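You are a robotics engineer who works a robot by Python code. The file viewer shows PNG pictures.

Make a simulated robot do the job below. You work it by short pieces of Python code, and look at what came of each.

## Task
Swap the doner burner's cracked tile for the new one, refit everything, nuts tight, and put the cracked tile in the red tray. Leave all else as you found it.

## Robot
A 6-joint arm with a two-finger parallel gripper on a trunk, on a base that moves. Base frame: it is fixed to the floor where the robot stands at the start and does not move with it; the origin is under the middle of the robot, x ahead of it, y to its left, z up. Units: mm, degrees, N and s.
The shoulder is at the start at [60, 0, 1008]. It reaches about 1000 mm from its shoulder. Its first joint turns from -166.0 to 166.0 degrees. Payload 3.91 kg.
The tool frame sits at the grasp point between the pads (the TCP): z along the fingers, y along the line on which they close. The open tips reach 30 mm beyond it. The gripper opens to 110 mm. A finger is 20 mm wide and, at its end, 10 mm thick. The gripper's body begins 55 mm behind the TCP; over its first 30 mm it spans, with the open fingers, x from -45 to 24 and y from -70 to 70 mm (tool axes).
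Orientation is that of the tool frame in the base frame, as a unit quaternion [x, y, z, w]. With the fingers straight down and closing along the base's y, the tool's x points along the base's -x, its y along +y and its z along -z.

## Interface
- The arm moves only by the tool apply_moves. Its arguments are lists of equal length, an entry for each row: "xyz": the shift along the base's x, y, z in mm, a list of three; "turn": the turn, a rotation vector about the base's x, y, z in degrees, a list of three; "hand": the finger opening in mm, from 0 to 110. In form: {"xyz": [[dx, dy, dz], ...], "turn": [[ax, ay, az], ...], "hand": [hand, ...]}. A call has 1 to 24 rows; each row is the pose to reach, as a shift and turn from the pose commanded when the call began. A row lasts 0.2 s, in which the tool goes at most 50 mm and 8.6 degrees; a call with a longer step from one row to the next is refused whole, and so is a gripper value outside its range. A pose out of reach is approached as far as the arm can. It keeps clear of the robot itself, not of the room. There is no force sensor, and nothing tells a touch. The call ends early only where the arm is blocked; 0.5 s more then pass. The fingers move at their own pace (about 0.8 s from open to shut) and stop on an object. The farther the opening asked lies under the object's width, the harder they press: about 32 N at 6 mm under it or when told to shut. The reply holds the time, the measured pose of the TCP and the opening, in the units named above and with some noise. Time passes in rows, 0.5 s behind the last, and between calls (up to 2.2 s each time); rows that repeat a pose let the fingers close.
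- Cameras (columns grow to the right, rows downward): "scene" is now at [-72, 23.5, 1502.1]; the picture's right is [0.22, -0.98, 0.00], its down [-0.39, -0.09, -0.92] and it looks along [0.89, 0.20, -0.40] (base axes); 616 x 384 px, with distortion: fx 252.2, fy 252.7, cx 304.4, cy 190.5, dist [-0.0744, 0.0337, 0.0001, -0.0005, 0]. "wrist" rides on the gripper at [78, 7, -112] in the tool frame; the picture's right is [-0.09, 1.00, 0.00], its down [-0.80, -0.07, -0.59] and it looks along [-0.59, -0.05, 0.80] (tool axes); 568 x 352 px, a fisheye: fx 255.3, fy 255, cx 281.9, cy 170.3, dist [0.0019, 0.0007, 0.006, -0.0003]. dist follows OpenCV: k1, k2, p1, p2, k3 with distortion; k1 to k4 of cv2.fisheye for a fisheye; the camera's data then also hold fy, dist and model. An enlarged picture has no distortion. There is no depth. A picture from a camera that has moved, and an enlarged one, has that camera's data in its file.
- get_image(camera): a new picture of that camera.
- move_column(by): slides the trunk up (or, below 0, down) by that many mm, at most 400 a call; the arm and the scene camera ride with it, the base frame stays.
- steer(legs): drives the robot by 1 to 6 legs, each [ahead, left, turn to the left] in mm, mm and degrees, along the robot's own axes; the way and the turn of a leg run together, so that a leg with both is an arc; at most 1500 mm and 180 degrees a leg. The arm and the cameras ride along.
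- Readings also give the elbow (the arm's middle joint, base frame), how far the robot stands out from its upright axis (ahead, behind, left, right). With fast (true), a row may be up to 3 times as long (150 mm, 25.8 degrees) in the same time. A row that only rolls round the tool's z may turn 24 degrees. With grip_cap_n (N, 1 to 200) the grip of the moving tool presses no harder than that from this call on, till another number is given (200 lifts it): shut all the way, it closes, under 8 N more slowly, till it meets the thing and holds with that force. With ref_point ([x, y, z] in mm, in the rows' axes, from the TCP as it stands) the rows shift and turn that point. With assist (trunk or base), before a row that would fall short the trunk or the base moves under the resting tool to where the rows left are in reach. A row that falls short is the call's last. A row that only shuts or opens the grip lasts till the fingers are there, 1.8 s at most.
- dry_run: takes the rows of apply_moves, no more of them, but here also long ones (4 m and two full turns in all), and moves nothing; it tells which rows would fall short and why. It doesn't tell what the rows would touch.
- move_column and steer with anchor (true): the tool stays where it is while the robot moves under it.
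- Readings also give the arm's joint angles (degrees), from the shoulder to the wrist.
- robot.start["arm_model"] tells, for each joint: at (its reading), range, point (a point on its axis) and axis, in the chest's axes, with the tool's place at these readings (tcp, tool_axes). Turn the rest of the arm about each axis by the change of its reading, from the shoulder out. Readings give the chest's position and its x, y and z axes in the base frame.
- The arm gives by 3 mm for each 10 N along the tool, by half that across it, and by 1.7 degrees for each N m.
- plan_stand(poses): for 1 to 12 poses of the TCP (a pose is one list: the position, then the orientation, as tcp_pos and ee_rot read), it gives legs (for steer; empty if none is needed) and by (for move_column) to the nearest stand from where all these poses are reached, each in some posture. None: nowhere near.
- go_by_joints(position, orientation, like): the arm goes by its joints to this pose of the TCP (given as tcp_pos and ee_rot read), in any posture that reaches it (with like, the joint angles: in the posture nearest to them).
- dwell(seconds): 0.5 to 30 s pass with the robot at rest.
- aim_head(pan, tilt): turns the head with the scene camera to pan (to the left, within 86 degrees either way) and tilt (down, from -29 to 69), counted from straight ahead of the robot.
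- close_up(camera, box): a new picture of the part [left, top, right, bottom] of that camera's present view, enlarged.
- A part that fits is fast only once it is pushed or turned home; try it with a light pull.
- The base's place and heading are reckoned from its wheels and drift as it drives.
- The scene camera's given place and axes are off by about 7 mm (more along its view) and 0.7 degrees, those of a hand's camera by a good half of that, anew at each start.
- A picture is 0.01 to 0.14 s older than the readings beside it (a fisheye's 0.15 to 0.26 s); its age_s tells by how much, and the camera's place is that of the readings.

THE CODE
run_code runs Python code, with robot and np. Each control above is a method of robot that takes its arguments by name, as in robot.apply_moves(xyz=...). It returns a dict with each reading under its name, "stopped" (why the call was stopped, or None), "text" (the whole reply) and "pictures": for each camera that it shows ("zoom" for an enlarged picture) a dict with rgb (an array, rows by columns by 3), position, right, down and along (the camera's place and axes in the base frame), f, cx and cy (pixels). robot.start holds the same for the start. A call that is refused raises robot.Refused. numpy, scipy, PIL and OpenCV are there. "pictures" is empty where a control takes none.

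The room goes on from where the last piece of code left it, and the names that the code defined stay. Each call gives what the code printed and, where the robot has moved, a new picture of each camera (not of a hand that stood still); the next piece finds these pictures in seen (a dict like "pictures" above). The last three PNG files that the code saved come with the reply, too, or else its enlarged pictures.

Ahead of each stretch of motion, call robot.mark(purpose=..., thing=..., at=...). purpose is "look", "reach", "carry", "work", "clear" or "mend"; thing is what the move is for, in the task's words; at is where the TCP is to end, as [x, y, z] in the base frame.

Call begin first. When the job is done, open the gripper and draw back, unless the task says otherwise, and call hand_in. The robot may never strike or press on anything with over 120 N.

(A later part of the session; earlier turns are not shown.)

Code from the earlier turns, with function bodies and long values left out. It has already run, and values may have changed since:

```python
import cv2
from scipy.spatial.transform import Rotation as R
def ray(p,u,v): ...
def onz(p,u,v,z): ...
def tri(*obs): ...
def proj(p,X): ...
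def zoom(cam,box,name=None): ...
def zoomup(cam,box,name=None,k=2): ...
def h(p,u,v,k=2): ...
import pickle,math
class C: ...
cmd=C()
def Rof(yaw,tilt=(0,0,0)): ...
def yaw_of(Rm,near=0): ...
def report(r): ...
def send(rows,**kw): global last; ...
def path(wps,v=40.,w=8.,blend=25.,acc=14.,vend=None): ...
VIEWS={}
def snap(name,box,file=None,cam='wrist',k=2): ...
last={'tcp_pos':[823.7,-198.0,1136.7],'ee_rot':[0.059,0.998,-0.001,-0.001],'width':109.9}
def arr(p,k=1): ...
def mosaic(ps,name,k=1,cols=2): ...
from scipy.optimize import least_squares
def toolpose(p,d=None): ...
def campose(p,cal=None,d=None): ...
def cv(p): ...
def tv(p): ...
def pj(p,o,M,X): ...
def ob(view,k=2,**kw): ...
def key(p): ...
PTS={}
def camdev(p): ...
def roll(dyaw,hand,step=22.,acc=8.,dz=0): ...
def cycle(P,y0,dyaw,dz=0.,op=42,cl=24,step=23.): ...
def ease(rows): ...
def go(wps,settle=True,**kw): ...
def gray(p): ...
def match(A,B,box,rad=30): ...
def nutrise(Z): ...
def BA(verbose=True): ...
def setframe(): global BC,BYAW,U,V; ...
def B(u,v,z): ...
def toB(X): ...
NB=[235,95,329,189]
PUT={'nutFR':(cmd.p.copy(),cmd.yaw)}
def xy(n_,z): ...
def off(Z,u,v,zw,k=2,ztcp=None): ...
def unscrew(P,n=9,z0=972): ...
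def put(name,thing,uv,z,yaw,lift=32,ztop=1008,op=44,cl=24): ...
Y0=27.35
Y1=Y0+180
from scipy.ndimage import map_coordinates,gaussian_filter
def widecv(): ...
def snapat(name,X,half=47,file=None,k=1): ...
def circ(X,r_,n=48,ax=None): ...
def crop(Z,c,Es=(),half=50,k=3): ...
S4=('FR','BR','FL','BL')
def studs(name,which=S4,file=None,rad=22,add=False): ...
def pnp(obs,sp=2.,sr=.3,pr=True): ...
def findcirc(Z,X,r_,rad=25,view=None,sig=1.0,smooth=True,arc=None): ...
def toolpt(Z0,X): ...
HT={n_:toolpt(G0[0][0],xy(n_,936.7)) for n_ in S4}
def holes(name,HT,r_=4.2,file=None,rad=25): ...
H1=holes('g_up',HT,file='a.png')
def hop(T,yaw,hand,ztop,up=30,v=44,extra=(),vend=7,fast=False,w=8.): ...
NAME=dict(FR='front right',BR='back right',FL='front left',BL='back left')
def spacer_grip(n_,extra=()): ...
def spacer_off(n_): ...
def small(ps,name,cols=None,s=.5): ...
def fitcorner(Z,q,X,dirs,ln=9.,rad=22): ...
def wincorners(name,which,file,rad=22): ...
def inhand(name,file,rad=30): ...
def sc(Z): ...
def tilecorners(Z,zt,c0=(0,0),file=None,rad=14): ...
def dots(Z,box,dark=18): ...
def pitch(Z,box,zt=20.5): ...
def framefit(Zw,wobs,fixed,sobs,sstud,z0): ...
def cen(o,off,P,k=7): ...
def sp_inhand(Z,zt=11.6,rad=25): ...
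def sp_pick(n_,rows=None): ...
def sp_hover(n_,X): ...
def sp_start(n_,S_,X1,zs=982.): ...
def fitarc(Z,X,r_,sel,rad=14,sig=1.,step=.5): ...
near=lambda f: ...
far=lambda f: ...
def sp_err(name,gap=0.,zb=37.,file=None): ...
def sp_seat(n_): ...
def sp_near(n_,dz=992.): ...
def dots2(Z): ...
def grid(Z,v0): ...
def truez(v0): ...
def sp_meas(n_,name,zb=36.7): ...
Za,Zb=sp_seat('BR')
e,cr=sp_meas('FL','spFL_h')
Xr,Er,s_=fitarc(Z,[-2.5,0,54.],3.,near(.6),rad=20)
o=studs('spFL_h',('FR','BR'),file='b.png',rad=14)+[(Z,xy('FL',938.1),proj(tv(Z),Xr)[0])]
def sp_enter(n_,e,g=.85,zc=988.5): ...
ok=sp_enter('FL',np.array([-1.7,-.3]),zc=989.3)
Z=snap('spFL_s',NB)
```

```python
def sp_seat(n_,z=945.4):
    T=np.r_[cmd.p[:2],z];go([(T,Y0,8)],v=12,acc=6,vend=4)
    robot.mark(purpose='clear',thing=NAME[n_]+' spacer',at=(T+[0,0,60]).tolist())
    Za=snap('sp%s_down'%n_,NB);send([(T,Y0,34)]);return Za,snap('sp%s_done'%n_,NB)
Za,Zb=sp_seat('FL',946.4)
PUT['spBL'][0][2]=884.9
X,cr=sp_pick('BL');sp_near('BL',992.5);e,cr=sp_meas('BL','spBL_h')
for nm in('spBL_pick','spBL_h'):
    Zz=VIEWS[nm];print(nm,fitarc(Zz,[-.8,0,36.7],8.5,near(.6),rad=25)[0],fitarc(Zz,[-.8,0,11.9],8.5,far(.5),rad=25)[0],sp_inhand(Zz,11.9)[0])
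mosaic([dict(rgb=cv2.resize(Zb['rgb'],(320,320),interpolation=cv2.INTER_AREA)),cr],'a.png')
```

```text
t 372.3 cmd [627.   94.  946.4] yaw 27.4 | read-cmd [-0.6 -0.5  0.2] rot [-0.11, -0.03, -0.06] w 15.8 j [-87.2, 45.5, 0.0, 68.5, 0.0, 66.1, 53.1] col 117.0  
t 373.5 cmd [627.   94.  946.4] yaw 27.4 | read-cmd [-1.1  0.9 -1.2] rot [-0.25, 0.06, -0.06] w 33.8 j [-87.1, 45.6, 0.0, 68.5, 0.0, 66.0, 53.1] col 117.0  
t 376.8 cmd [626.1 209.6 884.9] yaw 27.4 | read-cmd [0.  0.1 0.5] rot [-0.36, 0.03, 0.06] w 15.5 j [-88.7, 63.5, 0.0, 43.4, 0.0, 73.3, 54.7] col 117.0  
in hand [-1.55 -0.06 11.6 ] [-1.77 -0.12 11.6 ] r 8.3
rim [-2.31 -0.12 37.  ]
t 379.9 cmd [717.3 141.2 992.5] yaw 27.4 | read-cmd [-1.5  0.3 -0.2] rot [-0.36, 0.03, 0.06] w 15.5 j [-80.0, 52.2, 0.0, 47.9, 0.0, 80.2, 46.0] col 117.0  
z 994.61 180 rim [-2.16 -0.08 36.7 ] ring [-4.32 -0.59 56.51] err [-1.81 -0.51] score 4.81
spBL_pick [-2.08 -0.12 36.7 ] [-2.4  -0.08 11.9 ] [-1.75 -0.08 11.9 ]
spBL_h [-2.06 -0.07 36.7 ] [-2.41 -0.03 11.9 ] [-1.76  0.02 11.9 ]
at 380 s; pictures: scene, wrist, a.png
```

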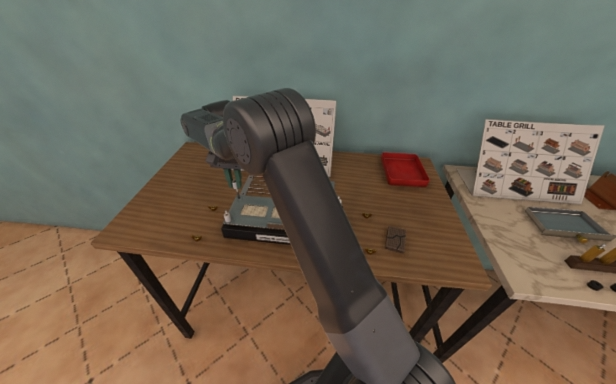

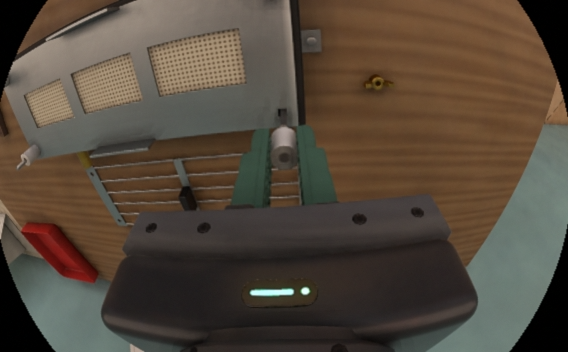

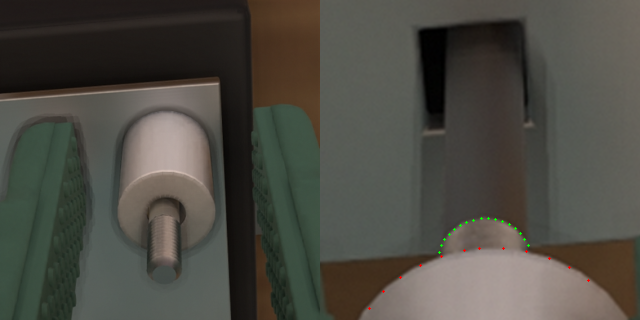

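```python
def readrot(): return (R.from_quat(last['ee_rot'])*Rof(cmd.yaw,cmd.tilt).inv()).as_rotvec(degrees=True)
def truez(v0):
    Zd=snapat('dots',B(0,v0,906.7),half=60);Zd['d']=np.r_[0,0,0,readrot()];p,n,hh=grid(Zd,v0);return cmd.p[2]+hh*(4.069/p.mean()-1),(n,p.round(3).tolist())
e,cr=sp_meas('BL','spBL_h')
Z=VIEWS['spBL_h'];Xr,Er,s_=fitarc(Z,[-3.5,0,55.],3.,near(.4),rad=20)
o=studs('spBL_h',('BR',),file='b.png',rad=14)+[(Z,xy('BL',938.1),proj(tv(Z),Xr)[0])];pnp(o,sp=1.5,sr=.2);print(toolpt(Z,PTS['BL']))
```

```text
z 993.93 (180, [4.039, 4.042]) rim [-2.16 -0.08 36.7 ] ring [-3.99 -0.56 55.83] err [-1.48 -0.48] score 5.03
pose dev uvz [-1.08  0.61  1.06] rot uvz [-0.2   0.02  0.09] rms px 0.06
[-3.76 -0.59 41.9 ]
at 380 s; pictures: b.png
```

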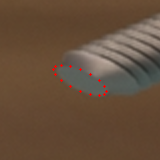

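```python
ok=sp_enter('BL',np.array([-1.25,-.5]),zc=988.5);print(ok)
if ok:
    Za,Zb=sp_seat('BL',945.3);small([Za,Zb],'a.png')
```

```text
t 381.2 cmd [718.4 141.3 984. ] yaw 27.4 | read-cmd [-1.6  0.3  0.1] rot [-0.36, 0.03, 0.06] w 15.5 j [-79.9, 52.7, 0.0, 48.5, 0.0, 79.0, 45.9] col 117.0  
true z 984.18 (180, [4.063, 4.067]) cmd 984.0
True
t 382.5 cmd [718.4 141.3 945.3] yaw 27.4 | read-cmd [-0.5 -0.3  1.4] rot [-0.36, 0.03, 0.06] w 15.5 j [-79.8, 54.7, 0.0, 50.9, 0.0, 74.6, 45.8] col 117.0  
t 383.3 cmd [718.4 141.3 945.3] yaw 27.4 | read-cmd [ 2.1  0.6 -0.9] rot [-0.36, 0.03, 0.06] w 33.7 j [-79.8, 54.8, 0.0, 50.8, 0.0, 74.6, 45.8] col 117.0
at 383 s; pictures: scene, wrist, a.png
```

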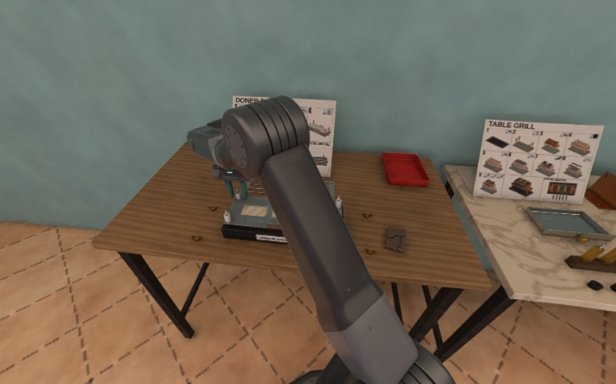

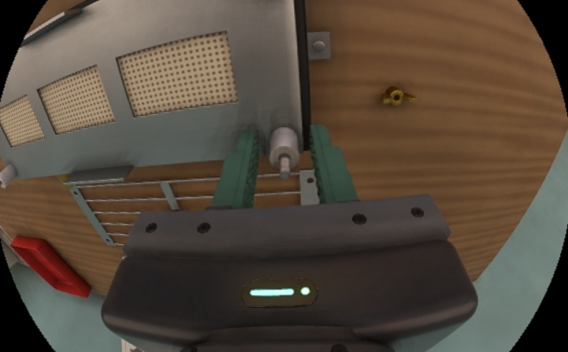

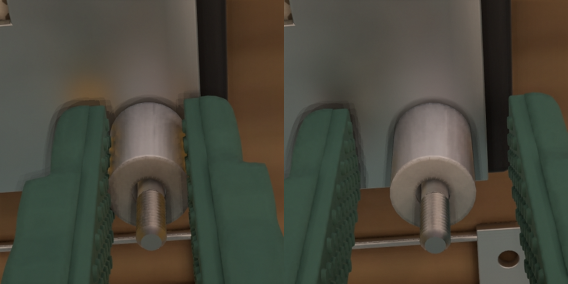

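```python
T=PUT['guard'][0].copy();T[2]=885.3
robot.mark(purpose='reach',thing='guard',at=T.tolist())
send(hop(T,Y0,32,1005,vend=6)+[(T,Y0,3)])
assert 10.5<last['width']<13.5
robot.mark(purpose='carry',thing='guard',at=B(0,0,970).tolist())
p=cmd.p.copy();T=B(-0.3,-0.2,1002)
send(ease(path([(np.r_[p[:2],1014],Y0,3),(np.r_[T[:2],1018],Y0,3),(T,Y0,3)],v=30,acc=6,vend=3.5,blend=14)))
H3=holes('g_hov',HT,file='a.png')
o=studs('g_hov',file='b.png');d=pnp(o)
```

```text
t 387.6 cmd [907.9  76.3 885.3] yaw 27.4 | read-cmd [-1.3 -0.3  0.5] rot [-0.05, 0.22, -0.06] w 11.8 j [-62.9, 64.0, 0.0, 42.3, 0.2, 73.8, 28.8] col 117.0  
t 391.3 cmd [ 749.1  -28.7 1002. ] yaw 27.4 | read-cmd [-0.9  0.2  0.4] rot [-0.05, 0.22, -0.06] w 11.8 j [-71.0, 34.6, 0.0, 77.5, 0.2, 68.0, 36.9] col 117.0  
FR px shift [-13.8  -3.4] 4.72; BR px shift [-11.    2.8] 3.92; FL px shift [  4.6 -12.2] 4.72; BL px shift [ 7.  -7.6] 3.97; 
pose dev uvz [-0.09  0.32  1.02] rot uvz [0.17 0.17 0.12] rms px 0.37
at 391 s; pictures: scene, wrist, a.png, b.png
```

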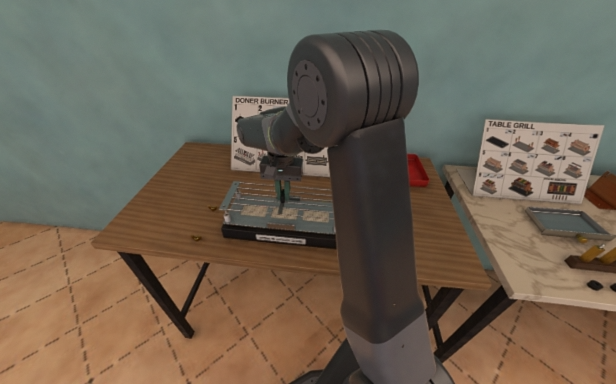

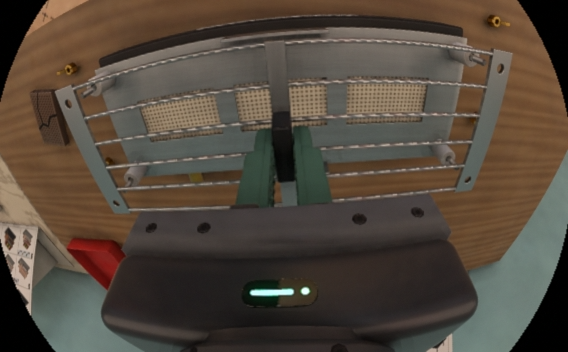

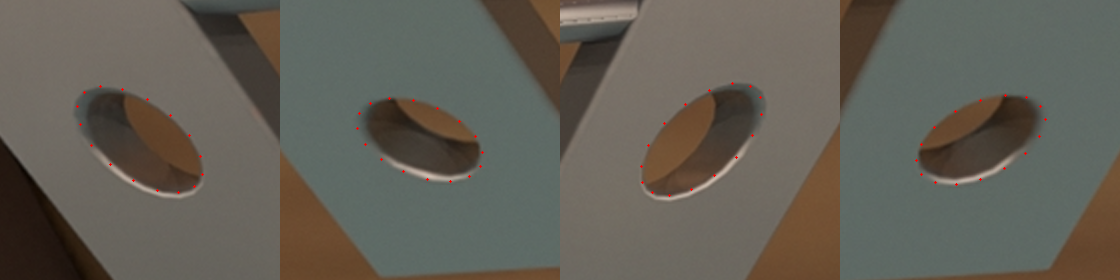

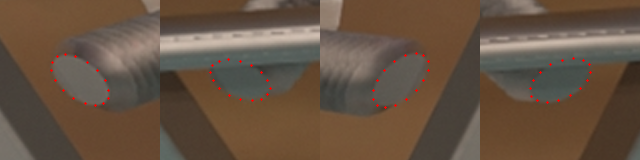

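```python
def guardfit(H):
    o_=np.array([0,0,30.])
    f=lambda d,X:R.from_rotvec(d[3:],degrees=True).apply(X-o_)+o_+d[:3]
    so=least_squares(lambda d:np.r_[np.ravel([(proj(tv(Z),f(d,HT[n_]))[0]-c)/.7 for n_,(Z,c) in H.items()]),d[:3]/[2,.4,2],d[3:]/[.3,1,.3]],np.zeros(6))
    print('guard in hand',so.x,'res',so.fun[:8]);return {n_:f(so.x,HT[n_]) for n_ in H}
guardfit(H1);Hn=guardfit(H3)
E={n_:toolpt(Z,PTS[n_])-Hn[n_] for n_,(Z,X,c) in zip(S4,o)}
for n_ in S4: print(n_,E[n_])
m=np.mean(list(E.values()),0);dy=math.degrees(((E['FR'][0]+E['BR'][0])-(E['FL'][0]+E['BL'][0]))/2/330.3);print(m,'yaw about tool z',dy)
```

```text
guard in hand [ 0.29 -0.29 -0.26  0.02 -0.07 -0.05] res [-0.02 -0.22  0.12  0.16  0.03  0.19  0.06 -0.14]
guard in hand [ 1.42 -0.29 -0.82  0.18 -0.22 -0.16] res [ 0.22 -0.23 -0.04  0.26  0.28  0.08 -0.22 -0.11]
FR [-0.86 -0.27 18.19]
BR [-0.86 -0.38 18.63]
FL [-1.22 -0.27 18.85]
BL [-1.22 -0.38 18.97]
[-1.04 -0.32 18.66] yaw about tool z 0.06364212517246934
at 391 s; pictures: none, as the robot has not moved
```

```python
T=cmd.p+Rof(Y0).apply([-.95,-.3,0])
go([(T+[0,0,-6],Y0,3),(np.r_[T[:2],981.5],Y0,3)],v=6,acc=4,vend=3,blend=3)
cs=[]
for n_ in S4:
    Z=snapat('g_in'+n_,PTS[n_]+[0,0,-2],half=30);cs.append(crop(Z,proj(cv(Z),PTS[n_]+[0,0,-2])[0],half=100,k=1))
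mosaic(cs,'a.png',cols=4)
```

```text
t 392.6 cmd [750.  -28.5 981.5] yaw 27.4 | read-cmd [-0.3  0.4  0.4] rot [-0.05, 0.22, -0.06] w 11.8 j [-71.0, 36.0, 0.0, 78.9, 0.2, 65.2, 36.9] col 117.0
at 393 s; pictures: scene, wrist, a.png
```

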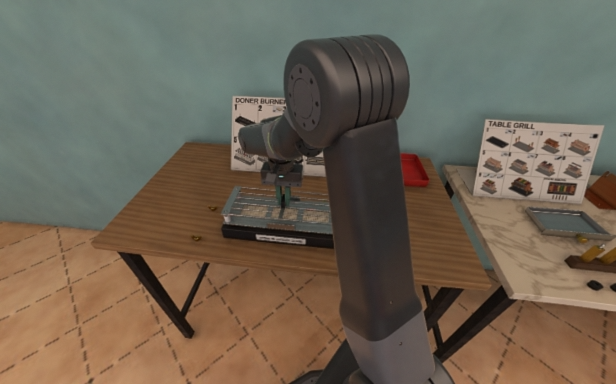

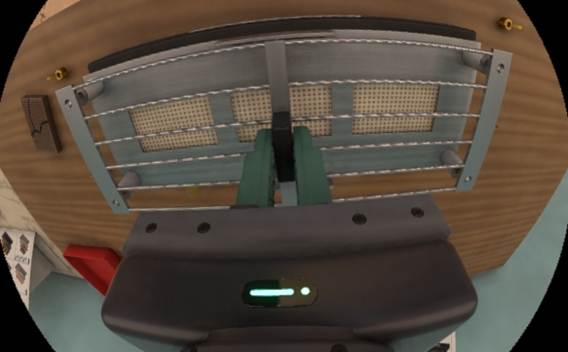

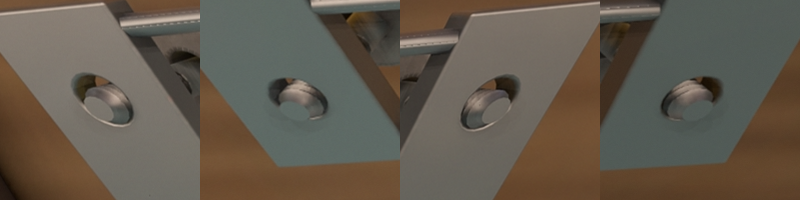

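```python
T=np.r_[cmd.p[:2],968.8];go([(T,Y0,3)],v=6,acc=4,vend=3)
robot.mark(purpose='clear',thing='guard',at=(T+[0,0,50]).tolist())
send([(T,Y0,32)])
o=studs('g_down',rad=25);d=pnp(o);cs=[]
for n_ in S4:
    X=xy(n_,936.7);Z=snapat('hole1_'+n_,X,half=30);Z['d']=d;cs.append(crop(Z,proj(cv(Z),X)[0],[proj(cv(Z),circ(X,4.2))],half=70,k=2))
mosaic(cs,'b.png',cols=4)
# the nuts' wing directions as they were left
def wings(Z,a,b,zt=17.):
    q=tv(Z);A,Bq=onz(q,*a,zt),onz(q,*b,zt);e=Bq-A;return (A+Bq)/2,math.degrees(math.atan2(-e[0],e[1])),np.linalg.norm(e)
for n_,a,b in(('FR',(151,317),(442,329)),('BR',(151,361),(445,327)),('FL',(151,355),(445,325)),('BL',(150,353),(445,324))): print(n_,wings(VIEWS['nut%s_left'%n_],a,b,18.))
print('ref on stud',wings(VIEWS['fr_at'],(137.2,359.7),(436.7,338.2),17))
T=PUT['nutFL'][0].copy();T[2]=882.8
robot.mark(purpose='reach',thing='front left wing nut',at=T.tolist())
p=cmd.p.copy()
send(ease(path([(np.r_[p[:2],1020],Y0,32),(np.r_[T[:2],1020],Y1-25,44),(np.r_[T[:2],950],Y1,44),(T,Y1,44)],v=44,w=20,acc=13,vend=6,blend=22)),fast=True)
Z=snap('nFL_at',NB,'a.png',k=1)
```

```text
t 393.5 cmd [750.  -28.5 968.8] yaw 27.4 | read-cmd [-0.3  0.9  2.3] rot [-0.05, 0.22, -0.06] w 11.8 j [-70.9, 36.9, 0.0, 79.6, 0.2, 63.6, 36.8] col 117.0  
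t 394.3 cmd [750.  -28.5 968.8] yaw 27.4 | read-cmd [-0.6  0.1 -0.2] rot [-0.05, 0.22, -0.06] w 31.6 j [-70.9, 37.1, 0.0, 79.5, 0.2, 63.6, 36.8] col 117.0  
pose dev uvz [-0.25  0.62 -0.39] rot uvz [0.01 0.29 0.06] rms px 0.43
FR (array([ 1.95,  0.25, 18.  ]), 7.701892913862104, np.float64(30.81359519105003))
BR (array([-0.67,  0.03, 18.  ]), -2.7830072289622323, np.float64(31.660300914770232))
FL (array([-0.17,  0.09, 18.  ]), -1.8682441923754138, np.float64(31.53903851398689))
BL (array([ 0.03,  0.05, 18.  ]), -1.6156824889774994, np.float64(31.609169363147632))
ref on stud (array([-0.55, -1.1 , 17.  ]), 0.12621377831809108, np.float64(31.928652015238086))
t 398.8 cmd [548.3 165.8 882.8] yaw 207.3 | read-cmd [-0.6 -0.3  2.2] rot [-0.11, -0.03, -0.06] w 43.6 j [-95.1, 56.2, 0.0, 59.0, -0.1, 64.7, -118.9] col 117.0
at 399 s; pictures: scene, wrist, b.png, a.png
```

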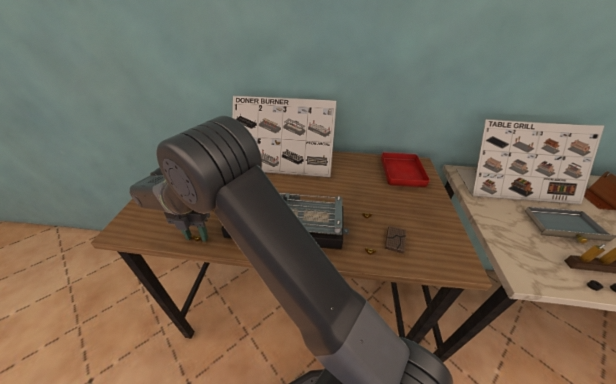

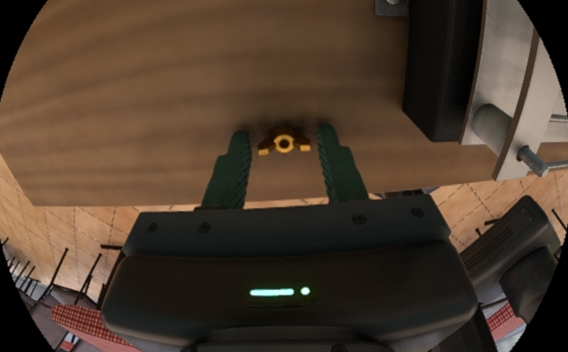

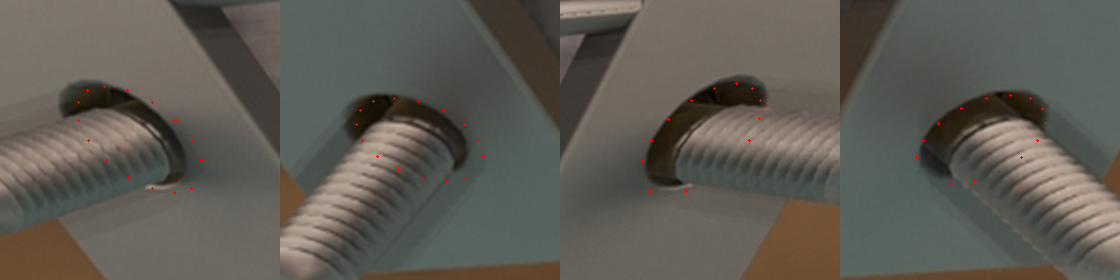

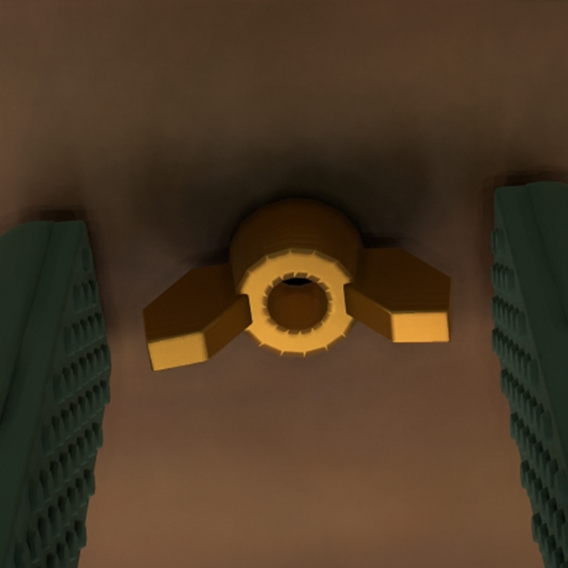

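```python
Zs=snap('stackFL',[440,60,568,200],'b.png',k=1)
send([(cmd.p,Y1,24)])
Zp=snap('nFL_pick',NB)
robot.mark(purpose='carry',thing='front left wing nut',at=xy('FL',975).tolist())
p=cmd.p.copy();T=xy('FL',989.5)
send(ease(path([(np.r_[p[:2],1014],Y1,24),(np.r_[T[:2],1018],Y1,24),(T,Y1,24)],v=34,acc=7,vend=3.5,blend=15)))
Z=snap('nFL_h',NB,'a.png',k=2);print(truez(98))
```

```text
t 399.8 cmd [548.3 165.8 882.8] yaw 207.3 | read-cmd [-0.6 -0.5 -0.2] rot [-0.11, -0.03, -0.06] w 32.6 j [-95.1, 56.4, 0.0, 58.9, -0.1, 64.7, -118.9] col 117.0  
t 403.2 cmd [627.   94.3 989.5] yaw 207.3 | read-cmd [-1.4  0.9 -0.2] rot [-0.11, -0.03, -0.06] w 32.6 j [-87.2, 42.7, 0.0, 66.0, -0.1, 71.3, -126.9] col 117.0  
(np.float64(988.7962017251776), (145, [4.094, 4.072]))
at 403 s; pictures: scene, wrist, b.png, a.png
```

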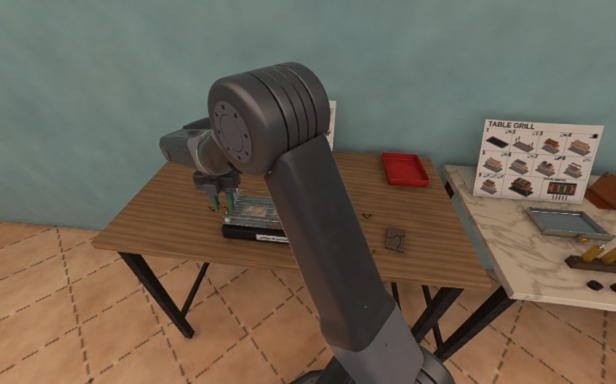

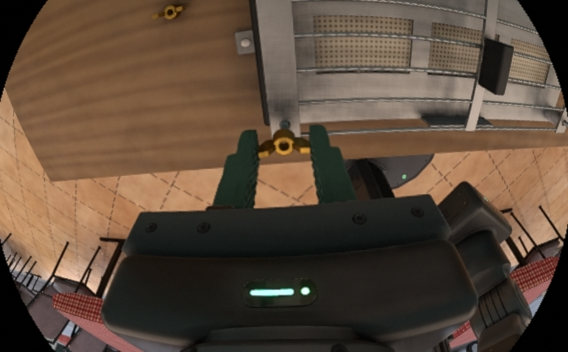

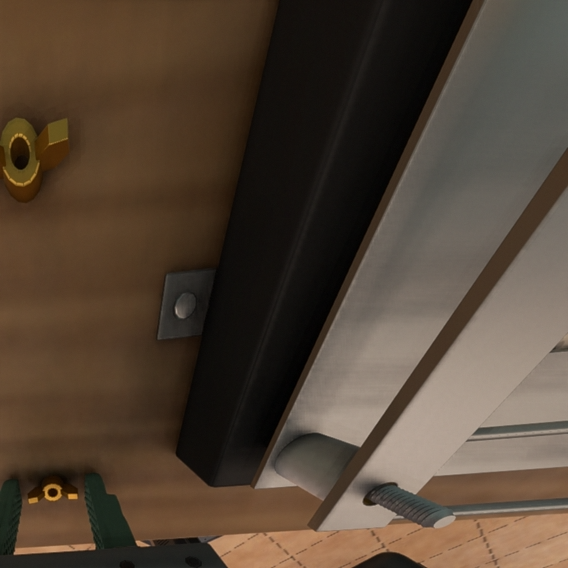

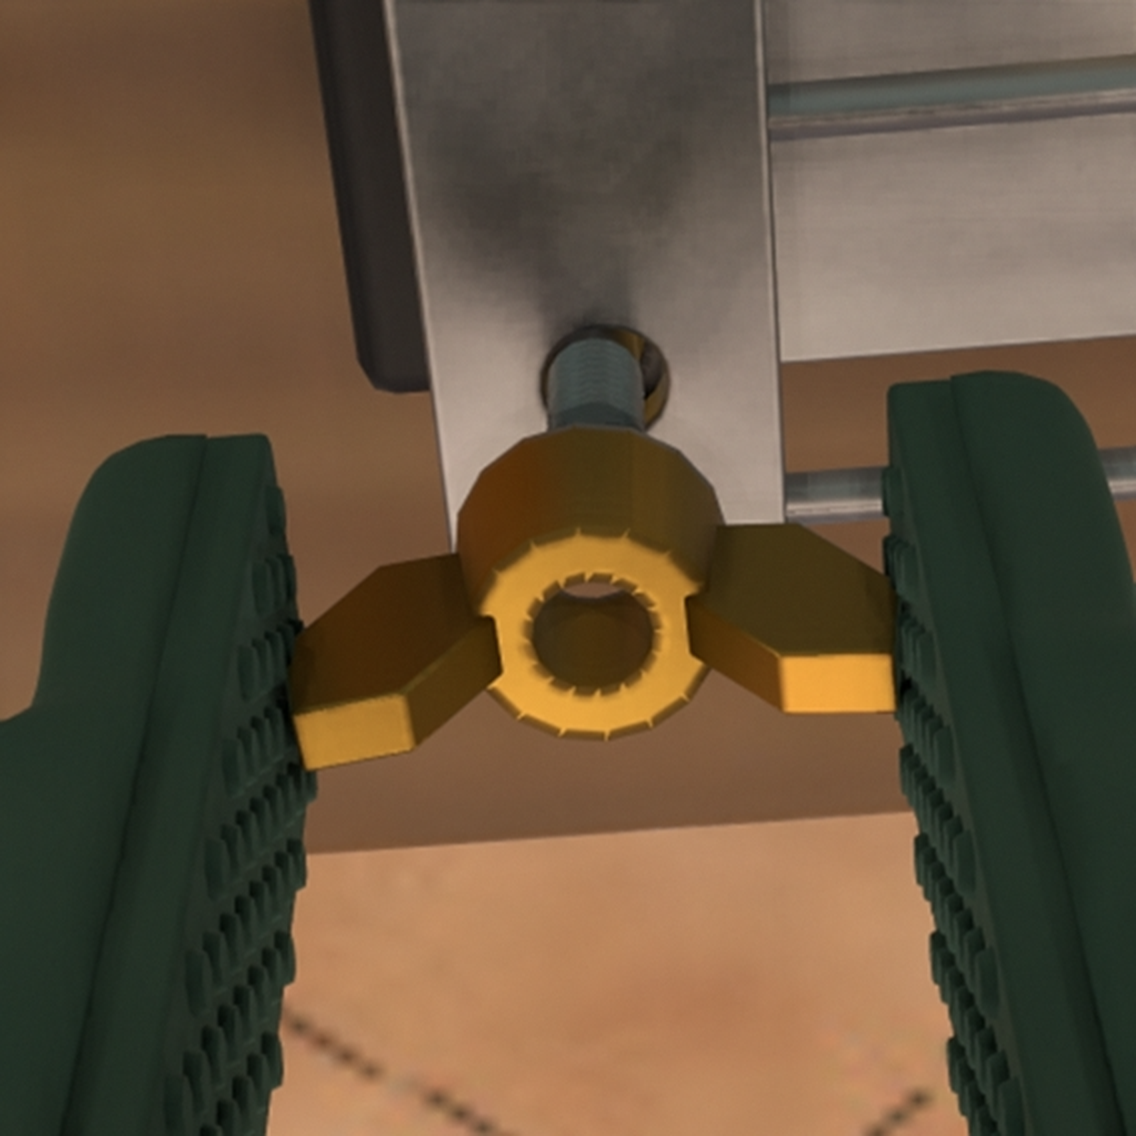

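```python
Zr=VIEWS['fr_at'];zt=971.63;S0=onz(*h(tv(Zr),573,669),zt-951.6);Xb,Eb,_=fitarc(Zr,[S0[0],S0[1],zt-936.7],7.3,near(.6),rad=10);print('ref rim-stud',(Xb-S0)[:2],wings(Zr,(137.2,359.7),(436.7,338.2),zt-955))
Zr=VIEWS['fr_540'];zt=973.85;S0=onz(*h(tv(Zr),591,644),zt-951.6);Xb,Eb,_=fitarc(Zr,[S0[0],S0[1],zt-938.2],7.3,near(.6),rad=10);Xt,_,_=fitarc(Zr,[S0[0],S0[1],zt-947.2],6.3,far(.6),rad=10);print('ref rim-stud',(Xb-S0)[:2],(Xt-S0)[:2])
Z=VIEWS['nFL_h']
for z_ in(15,16,17): print(wings(Z,(152.3,370.7),(446.7,341.2),z_))
for nm in('nFL_at','nFL_pick','nFL_h'):
    Zz=VIEWS[nm];print(nm,fitarc(Zz,[-1,0,34.3],7.3,near(.6),rad=20)[0],fitarc(Zz,[-1,0,25.3],6.3,far(.6),rad=20)[0])
Xr,Er,s_=fitarc(Z,[-.5,0,989.2-938.1],3.,near(.5),rad=8);print('ring',Xr,s_)
Xb,Eb,_=fitarc(Z,[-1,0,34.3],7.3,near(.6),rad=20)
arr(crop(Z,np.array([297,200]),[Eb,Er],half=60,k=3)).save('a.png')
```

```text
ref rim-stud [0.7  0.13] (array([-0.32, -1.08, 16.63]), 0.126213778318119, np.float64(31.840208006094453))
ref rim-stud [0.71 0.07] [-0.67 -0.05]
(array([-0.28,  0.22, 15.  ]), -1.7973120423540703, np.float64(31.1035689374097))
(array([-0.92,  0.17, 16.  ]), -1.7973120423540536, np.float64(31.33996939531855))
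(array([-1.55,  0.13, 17.  ]), -1.7973120423540627, np.float64(31.576369853227412))
nFL_at [ 1.25  0.17 34.3 ] [ 0.    0.15 25.3 ]
nFL_pick [-0.51 -0.12 34.3 ] [-1.7  -0.12 25.3 ]
nFL_h [-0.41 -0.08 34.3 ] [-1.71 -0.13 25.3 ]
ring [ 0.73 -0.51 51.1 ] 2.746206883494689
at 403 s; pictures: a.png
```

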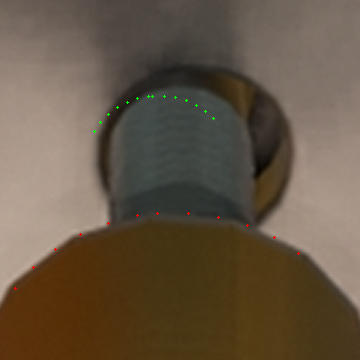

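```python
def stud_from(Z,ul,ur,vs,vapex,z,k=2):
    "outline at row vs (left,right) and the apex row of the thread's start"
    q=tv(Z);yy=[onz(*h(q,u,vs,k),z-941)[1] for u in(ul,ur)];y=np.mean(yy)
    f=lambda x:proj(q,circ(np.array([x,y,z-938.1]),3.,200))[:,1].min()-((vapex+.5)/k-.5)
    from scipy.optimize import brentq
    return np.array([brentq(f,-8,8),y]),yy[1]-yy[0]
Sx,wd=stud_from(Z,549,644,390,338,989.2);print(Sx,wd)
e=Sx-(Xb[:2]-[.7,.1]);print('err',e)
assert np.linalg.norm(e)<2.8
def nut_enter(e,g=.85,zc=986.):
    T=cmd.p+Rof(cmd.yaw).apply([e[0]*g,e[1]*g,0]);Tz=lambda z:np.r_[T[:2],z];y=cmd.yaw
    send([(Tz(cmd.p[2]-.4),y,24),(Tz(zc+1.5),y,24),(Tz(zc-.2),y,24),(Tz(zc-2.3),y,24),(Tz(zc-4),y,24)])
nut_enter(e)
print(truez(98));Z=snap('nFL_e',NB,'a.png',k=1)
```

```text
[1.02 0.6 ] 5.78236917327486
err [2.13 0.78]
t 404.3 cmd [628.9  94.5 982. ] yaw 207.3 | read-cmd [-1.5 -0.5  0.8] rot [-0.11, -0.03, -0.06] w 32.6 j [-87.0, 43.1, 0.0, 66.4, -0.1, 70.5, -127.1] col 117.0  
(np.float64(985.0159954565206), (160, [4.005, 4.007]))
at 404 s; pictures: scene, wrist, a.png
```

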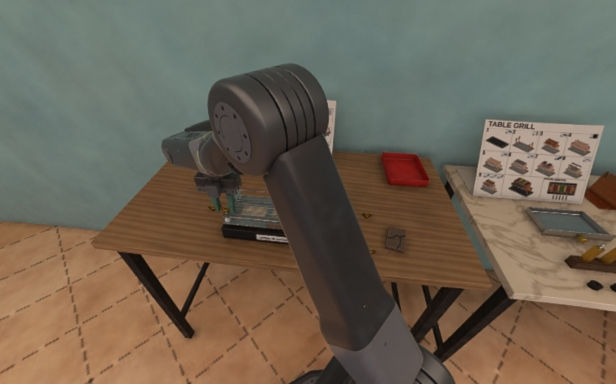

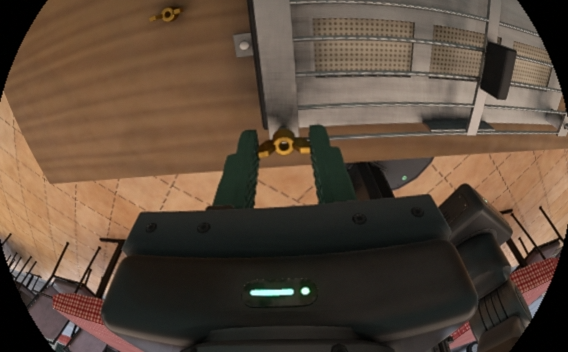

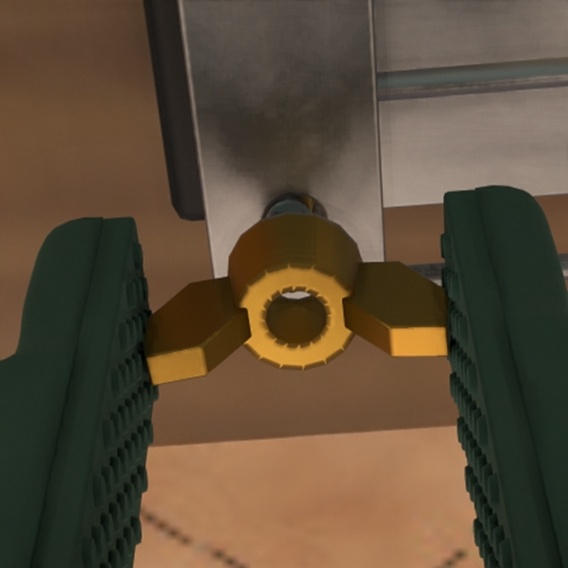

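```python
Zs=snap('s_tmp',[200,186,256,236],cam='scene');q=sc(Zs)
Es=[proj(q,circ(xy('FL',z_),r_))+[1.5,.4] for z_,r_ in((936.7,4.2),(982.3-34.3,7.),(982.3-25.3,6.3))]
c=proj(q,xy('FL',950))[0];mosaic([crop(Zs,c,half=50,k=5),crop(Zs,c,Es,half=50,k=5)],'a.png');print(seen['wrist']['age_s'],seen['scene']['age_s'])
```

```text
0.184 0.018
at 404 s; pictures: a.png
```

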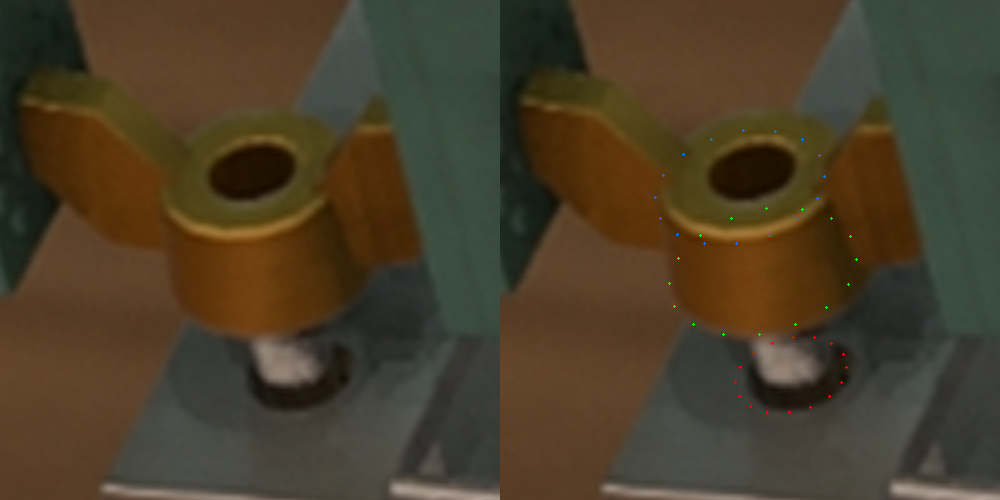

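```python
def nut_start(n_,xin,zp=973.3):
    N=cmd.p+Rof(cmd.yaw).apply([xin[0],xin[1],0]);y=cmd.yaw
    robot.mark(purpose='work',thing=NAME[n_]+' wing nut',at=np.r_[N[:2],971].tolist())
    rows=path([(np.r_[cmd.p[:2],zp],y,24)],v=4,acc=3,vend=3)
    for a in roll(Y0-y,24,step=18,acc=6):
        rows.append((np.r_[(N-Rof(y+a).apply([xin[0],xin[1],0]))[:2],zp],y+a,24))
    send(ease(rows),fast=True);return N
N=nut_start('FL',(-1.1,-.1));print(N)
Z=snap('nFL_1',NB);Zs=snap('s_n1',[200,186,256,236],cam='scene');mosaic([Z,crop(Zs,c,half=56,k=5)],'a.png')
```

```text
t 407.7 cmd [626.9  93.7 973.3] yaw 27.3 | read-cmd [-0.8  0.4  1.7] rot [0.17, -0.2, 0.31] w 32.6 j [-87.2, 43.4, 0.0, 67.3, -0.2, 69.1, 53.0] col 117.0  
[627.87  94.13 982.  ]
at 408 s; pictures: scene, wrist, a.png
```

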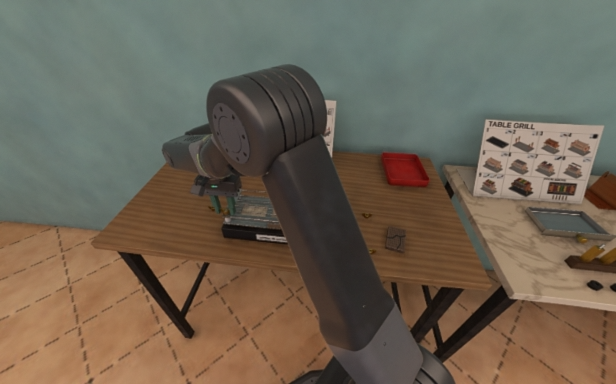

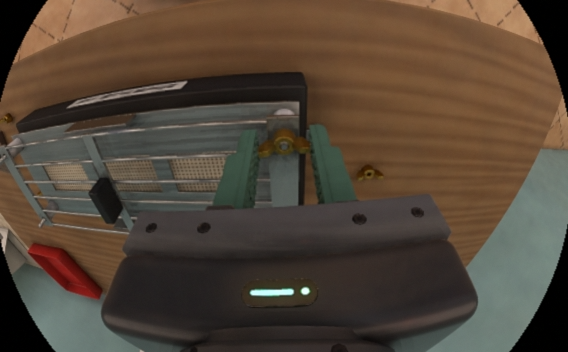

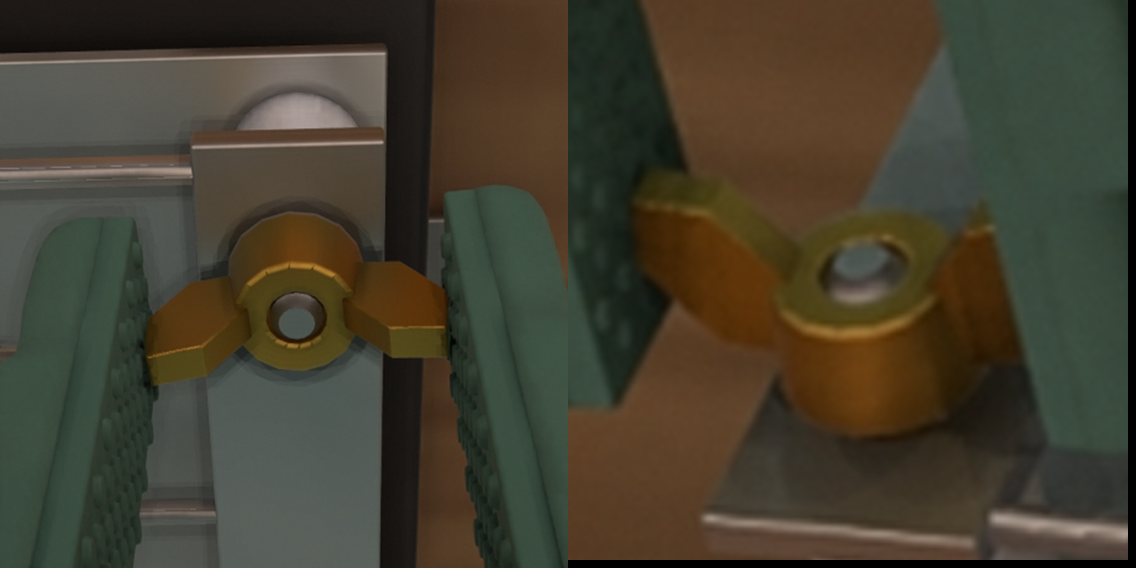

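```python
from scipy.optimize import brentq
def nutrise2(Z,guess):
    q=tv(Z);zt=Z['cmd'][0][2]+.5-951.6;c,E,_=findcirc(Z,[0,0,zt],2.,rad=22,view=q);S0=onz(q,*c,zt)
    z0=zt+951.6-945.7-guess;Xt,Et,_=fitarc(Z,[S0[0]-.67,S0[1],z0],6.3,far(.6),rad=5);ct=proj(q,Xt)[0]
    z1=brentq(lambda z:onz(q,*ct,z)[0]-(S0[0]-.67),z0-8,z0+8)
    return zt+951.6-945.7-z1,S0,crop(Z,np.array([296,315]),[E,Et],half=160,k=1)
for nm,g in(('fr_at',0),('fr_180',.5),('fr_540',1.5),('fr_720',2),('fr_h8',4),('nFL_1',3.5)): print(nm,nutrise2(VIEWS[nm],g)[:2])
def run_in(n_,N,rise,k):
    cs=[]
    for i in range(k):
        send(ease(cycle(np.r_[N[:2],971.2+rise],Y1,-180,dz=-.9)));rise-=.5
        m,S0,cr=nutrise2(snap('n%s_%.1f'%(n_,rise),NB),rise);cs.append(cr);print('   expected %.2f measured %.2f'%(rise,m),S0[:2])
        if abs(m-rise)>.55: print('off');break
    return cs
cs=run_in('FL',N,3.5,5);mosaic(cs,'a.png',cols=len(cs))
```

```text
fr_at (np.float64(1.0694080889567346), array([-1.17, -1.19, 20.9 ]))
fr_180 (np.float64(0.4281858567905914), array([-1.18, -0.14, 20.9 ]))
fr_540 (np.float64(1.631633728367241), array([-1.75, -0.21, 24.4 ]))
fr_720 (np.float64(2.063303787005772), array([-1.86, -0.2 , 24.9 ]))
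fr_h8 (np.float64(4.246167922621094), array([-2.71, -0.29, 28.9 ]))
nFL_1 (np.float64(4.688145901230872), array([-0.59,  0.02, 22.2 ]))
t 413.8 cmd [627.9  94.1 973.8] yaw 27.3 | read-cmd [-1.  -0.8  2.1] rot [0.03, -0.11, -0.06] w 32.6 j [-87.0, 43.6, 0.0, 67.0, 0.0, 69.3, 53.0] col 117.0  
   expected 3.00 measured 4.21 [-0.1  -0.03]
off
at 414 s; pictures: scene, wrist, a.png
```

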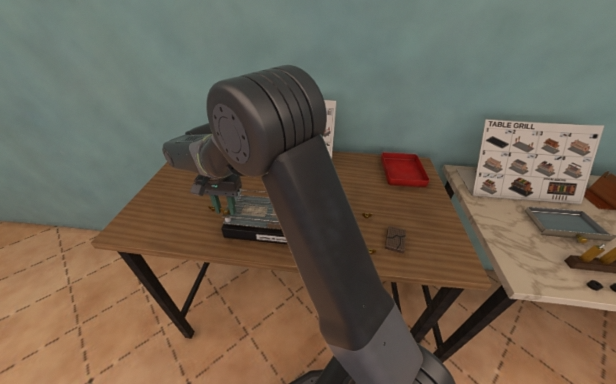

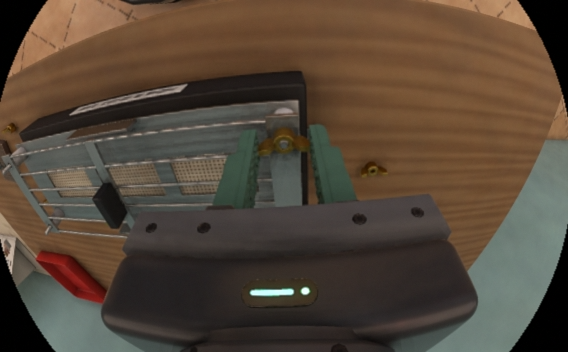

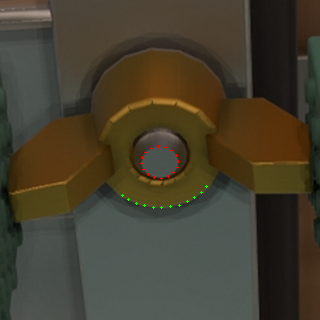

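```python
def run_in(n_,N,rise,k):
    cs=[]
    for i in range(k):
        send(ease(cycle(np.r_[N[:2],971.0+rise],Y1,-180,dz=-.7)));rise-=.5
        m,S0,cr=nutrise2(snap('n%s_%.1f'%(n_,rise),NB),rise+1.07);m-=1.07;cs.append(cr);print('   expected %.2f measured %.2f'%(rise,m),S0[:2])
        if abs(m-rise)>.45: print('off');break
    return cs
cs=run_in('FL',N,3.0,4);mosaic(cs,'a.png',cols=len(cs))
```

```text
t 419.7 cmd [627.9  94.1 973.3] yaw 27.3 | read-cmd [-0.7  1.3  1.1] rot [0.11, 0.03, -0.06] w 32.6 j [-87.0, 43.5, 0.0, 67.2, 0.0, 69.0, 53.2] col 117.0  
   expected 2.50 measured 2.69 [-0.68 -0.06]
t 425.8 cmd [627.9  94.1 972.8] yaw 27.3 | read-cmd [-2.6  0.5 -0.9] rot [0.06, 0.25, -0.17] w 32.6 j [-87.0, 43.8, 0.0, 67.0, 0.2, 69.2, 53.0] col 117.0  
   expected 2.00 measured 2.30 [-1.34 -0.13]
t 431.7 cmd [627.9  94.1 972.3] yaw 27.3 | read-cmd [-0.7 -0.4  1.1] rot [-0.08, -0.14, -0.17] w 32.6 j [-87.1, 43.7, 0.0, 67.1, -0.1, 69.2, 53.2] col 117.0  
   expected 1.50 measured 1.63 [-0.1  -0.05]
t 437.8 cmd [627.9  94.1 971.8] yaw 27.3 | read-cmd [-0.8  1.5  1.6] rot [-0.25, 0.06, 0.08] w 32.6 j [-87.0, 43.9, 0.0, 66.8, 0.2, 69.5, 52.8] col 117.0  
   expected 1.00 measured 1.22 [-1.28 -0.13]
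at 438 s; pictures: scene, wrist, a.png
```

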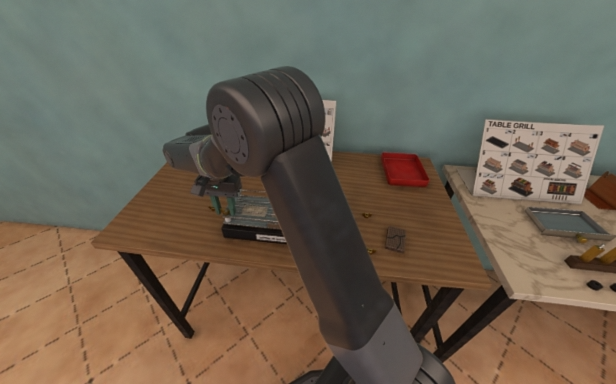

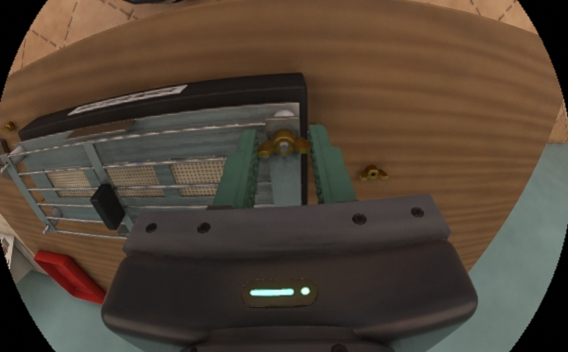

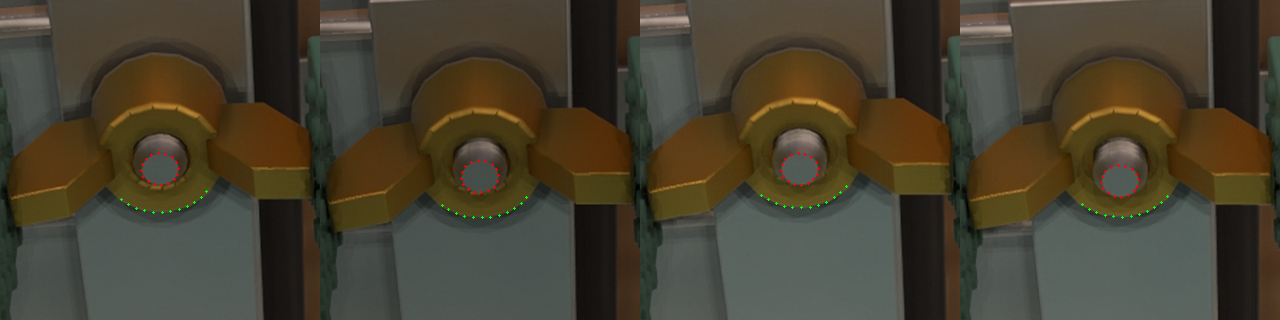

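```python
for nm in('br_above','fl_above','bl_above'): print(nm,round(nutrise2(VIEWS[nm],1.07)[0]-1.07,2),end='; ')
print()
def wingang(Z):
    "wing direction in the hand, from the front top edges' outer parts"
    q=tv(Z);c,E,_=findcirc(Z,[0,0,Z['cmd'][0][2]+.5-951.6],2.,rad=22,view=q);S0=onz(q,*c,Z['cmd'][0][2]+.5-951.6)
    I=Z['rgb'].astype(np.float32);gy=np.sqrt(sum(gaussian_filter(I[...,k],1.,order=(1,0))**2 for k in range(3)))
    best=[]
    for a in np.arange(-40,40,.2):
        Rz=R.from_euler('z',a,degrees=True);s_=[]
        for dz in np.arange(-7,-2.4,.25):
            P=Rz.apply([[x_,y_,0] for x_ in(-1.75,1.75) for y_ in np.r_[np.linspace(-15,-10.5,8),np.linspace(10.5,15,8)]])+S0+[0,0,dz];uv=proj(q,P)
            s_.append(np.sqrt(map_coordinates(gy,[uv[:,1],uv[:,0]],order=1)).mean())
        best.append((max(s_),a))
    return round(max(best)[1],1)
print('wing angle in hand',wingang(VIEWS['fr_at']),wingang(VIEWS['nFL_1.0']))
cs=run_in('FL',N,1.0,1)
P=np.r_[N[:2],971.4];rows=cycle(P,Y1,-150,dz=-.5);rows=rows[:-1]+[(rows[-1][0],a,24) for a in(Y0+28,Y0+16,Y0+7,Y0+1.5,Y0)]
print([round(q_[1]) for q_ in rows[11:]]);send(rows)
Z=snap('nFL_0',NB,'a.png',k=1);print('rise',nutrise2(Z,1.2)[0]-1.07,'wing',wingang(Z))
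```

```text
br_above -0.13; fl_above 1.4; bl_above -0.12; 
wing angle in hand 0.4 -0.4
t 443.9 cmd [627.9  94.1 971.3] yaw 27.3 | read-cmd [-0.3  0.6  0.8] rot [0.03, -0.11, -0.06] w 32.6 j [-87.1, 43.8, 0.0, 67.1, 0.0, 69.1, 53.0] col 117.0  
   expected 0.50 measured 0.63 [-0.22 -0.06]
[207, 199, 184, 161, 138, 115, 92, 69, 55, 43, 34, 29, 27]
t 450.2 cmd [627.9  94.1 970.9] yaw 27.4 | read-cmd [-1.7 -0.   0.6] rot [-0.19, 0.31, 0.19] w 32.6 j [-87.0, 43.9, 0.0, 67.0, 0.2, 69.3, 52.7] col 117.0  
rise 0.21384864504347 wing -0.4
at 450 s; pictures: scene, wrist, a.png
```

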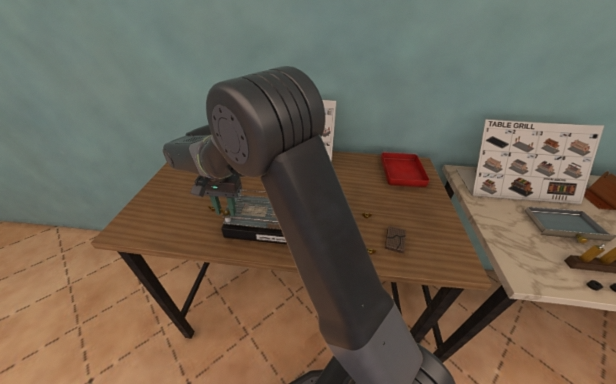

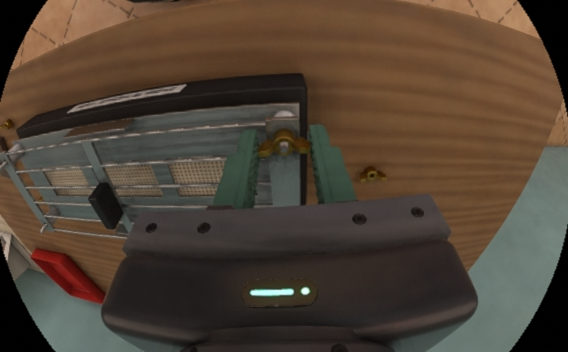

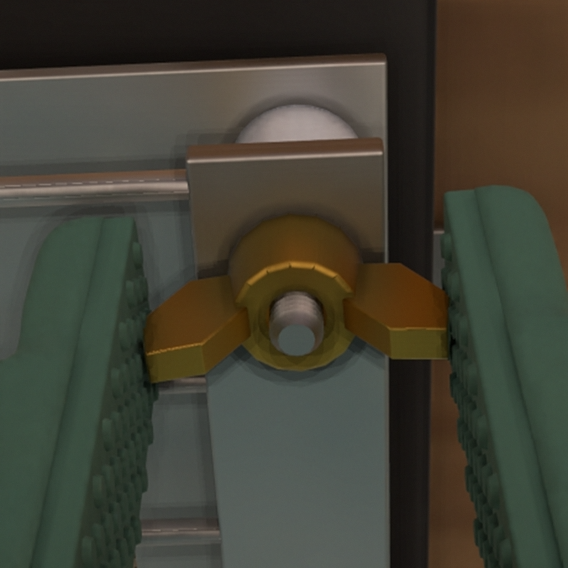

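```python
def nudge(d,n=2):
    y=cmd.yaw;send([(cmd.p,y+d*f,24) for f in([.6,.97,1.] if n==2 else [.3,.7,.97,1.])])
    Z=snap('n_tmp',NB);w_=wingang(Z);m=nutrise2(Z,1.1)[0]-1.07;print('    wing %.1f lag %.2f rise %.2f'%(w_,readrot()[2],m));return w_,readrot()[2],Z
ims=[]
for i in range(7):
    w_,lag,Z=nudge(-15);ims.append(Z)
    if abs(w_)>2.5 or lag>.75: break
small(ims[-3:],'a.png',s=.6)
```

```text
t 450.9 cmd [627.9  94.1 970.9] yaw 12.4 | read-cmd [-1.8 -0.   0.6] rot [0.0, 0.0, 0.05] w 32.6 j [-87.1, 43.8, 0.0, 67.3, 0.0, 68.9, 67.8] col 117.0  
    wing -0.4 lag 0.05 rise 0.13
t 451.6 cmd [627.9  94.1 970.9] yaw -2.6 | read-cmd [-1.8  0.2  0.5] rot [0.0, 0.0, 0.13] w 32.6 j [-87.1, 43.8, 0.0, 67.2, 0.0, 68.9, 82.8] col 117.0  
    wing -0.4 lag 0.13 rise 0.09
t 452.3 cmd [627.9  94.1 970.9] yaw -17.6 | read-cmd [-1.8  0.3  0.5] rot [-0.1, 0.13, 0.16] w 32.6 j [-87.0, 43.8, 0.0, 67.2, 0.1, 68.9, 97.8] col 117.0  
    wing -0.2 lag 0.16 rise 0.05
t 453.0 cmd [627.9  94.1 970.9] yaw -32.6 | read-cmd [-1.7  0.4  0.5] rot [0.17, 0.19, 0.38] w 32.6 j [-87.0, 43.7, 0.0, 67.2, 0.2, 68.8, 112.6] col 117.0  
    wing -0.6 lag 0.38 rise -0.05
t 453.8 cmd [627.9  94.1 970.9] yaw -47.6 | read-cmd [-1.5  0.8  0.1] rot [0.0, 0.0, 0.21] w 32.6 j [-87.1, 43.8, 0.0, 67.2, 0.0, 68.9, 127.9] col 117.0  
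    wing -1.4 lag 0.21 rise -0.01
t 454.6 cmd [627.9  94.1 970.9] yaw -62.6 | read-cmd [-1.4  0.9  0.1] rot [-0.1, 0.06, 0.23] w 32.6 j [-87.0, 43.8, 0.0, 67.1, 0.0, 68.9, 142.8] col 117.0  
    wing -1.0 lag 0.23 rise -0.06
t 455.3 cmd [627.9  94.1 970.9] yaw -77.7 | read-cmd [-1.2  0.9  0.1] rot [0.16, 0.02, 0.4] w 32.6 j [-87.0, 43.8, 0.0, 67.2, 0.1, 68.8, 157.4] col 117.0  
    wing -1.0 lag 0.40 rise -0.98
at 455 s; pictures: scene, wrist, a.png
```

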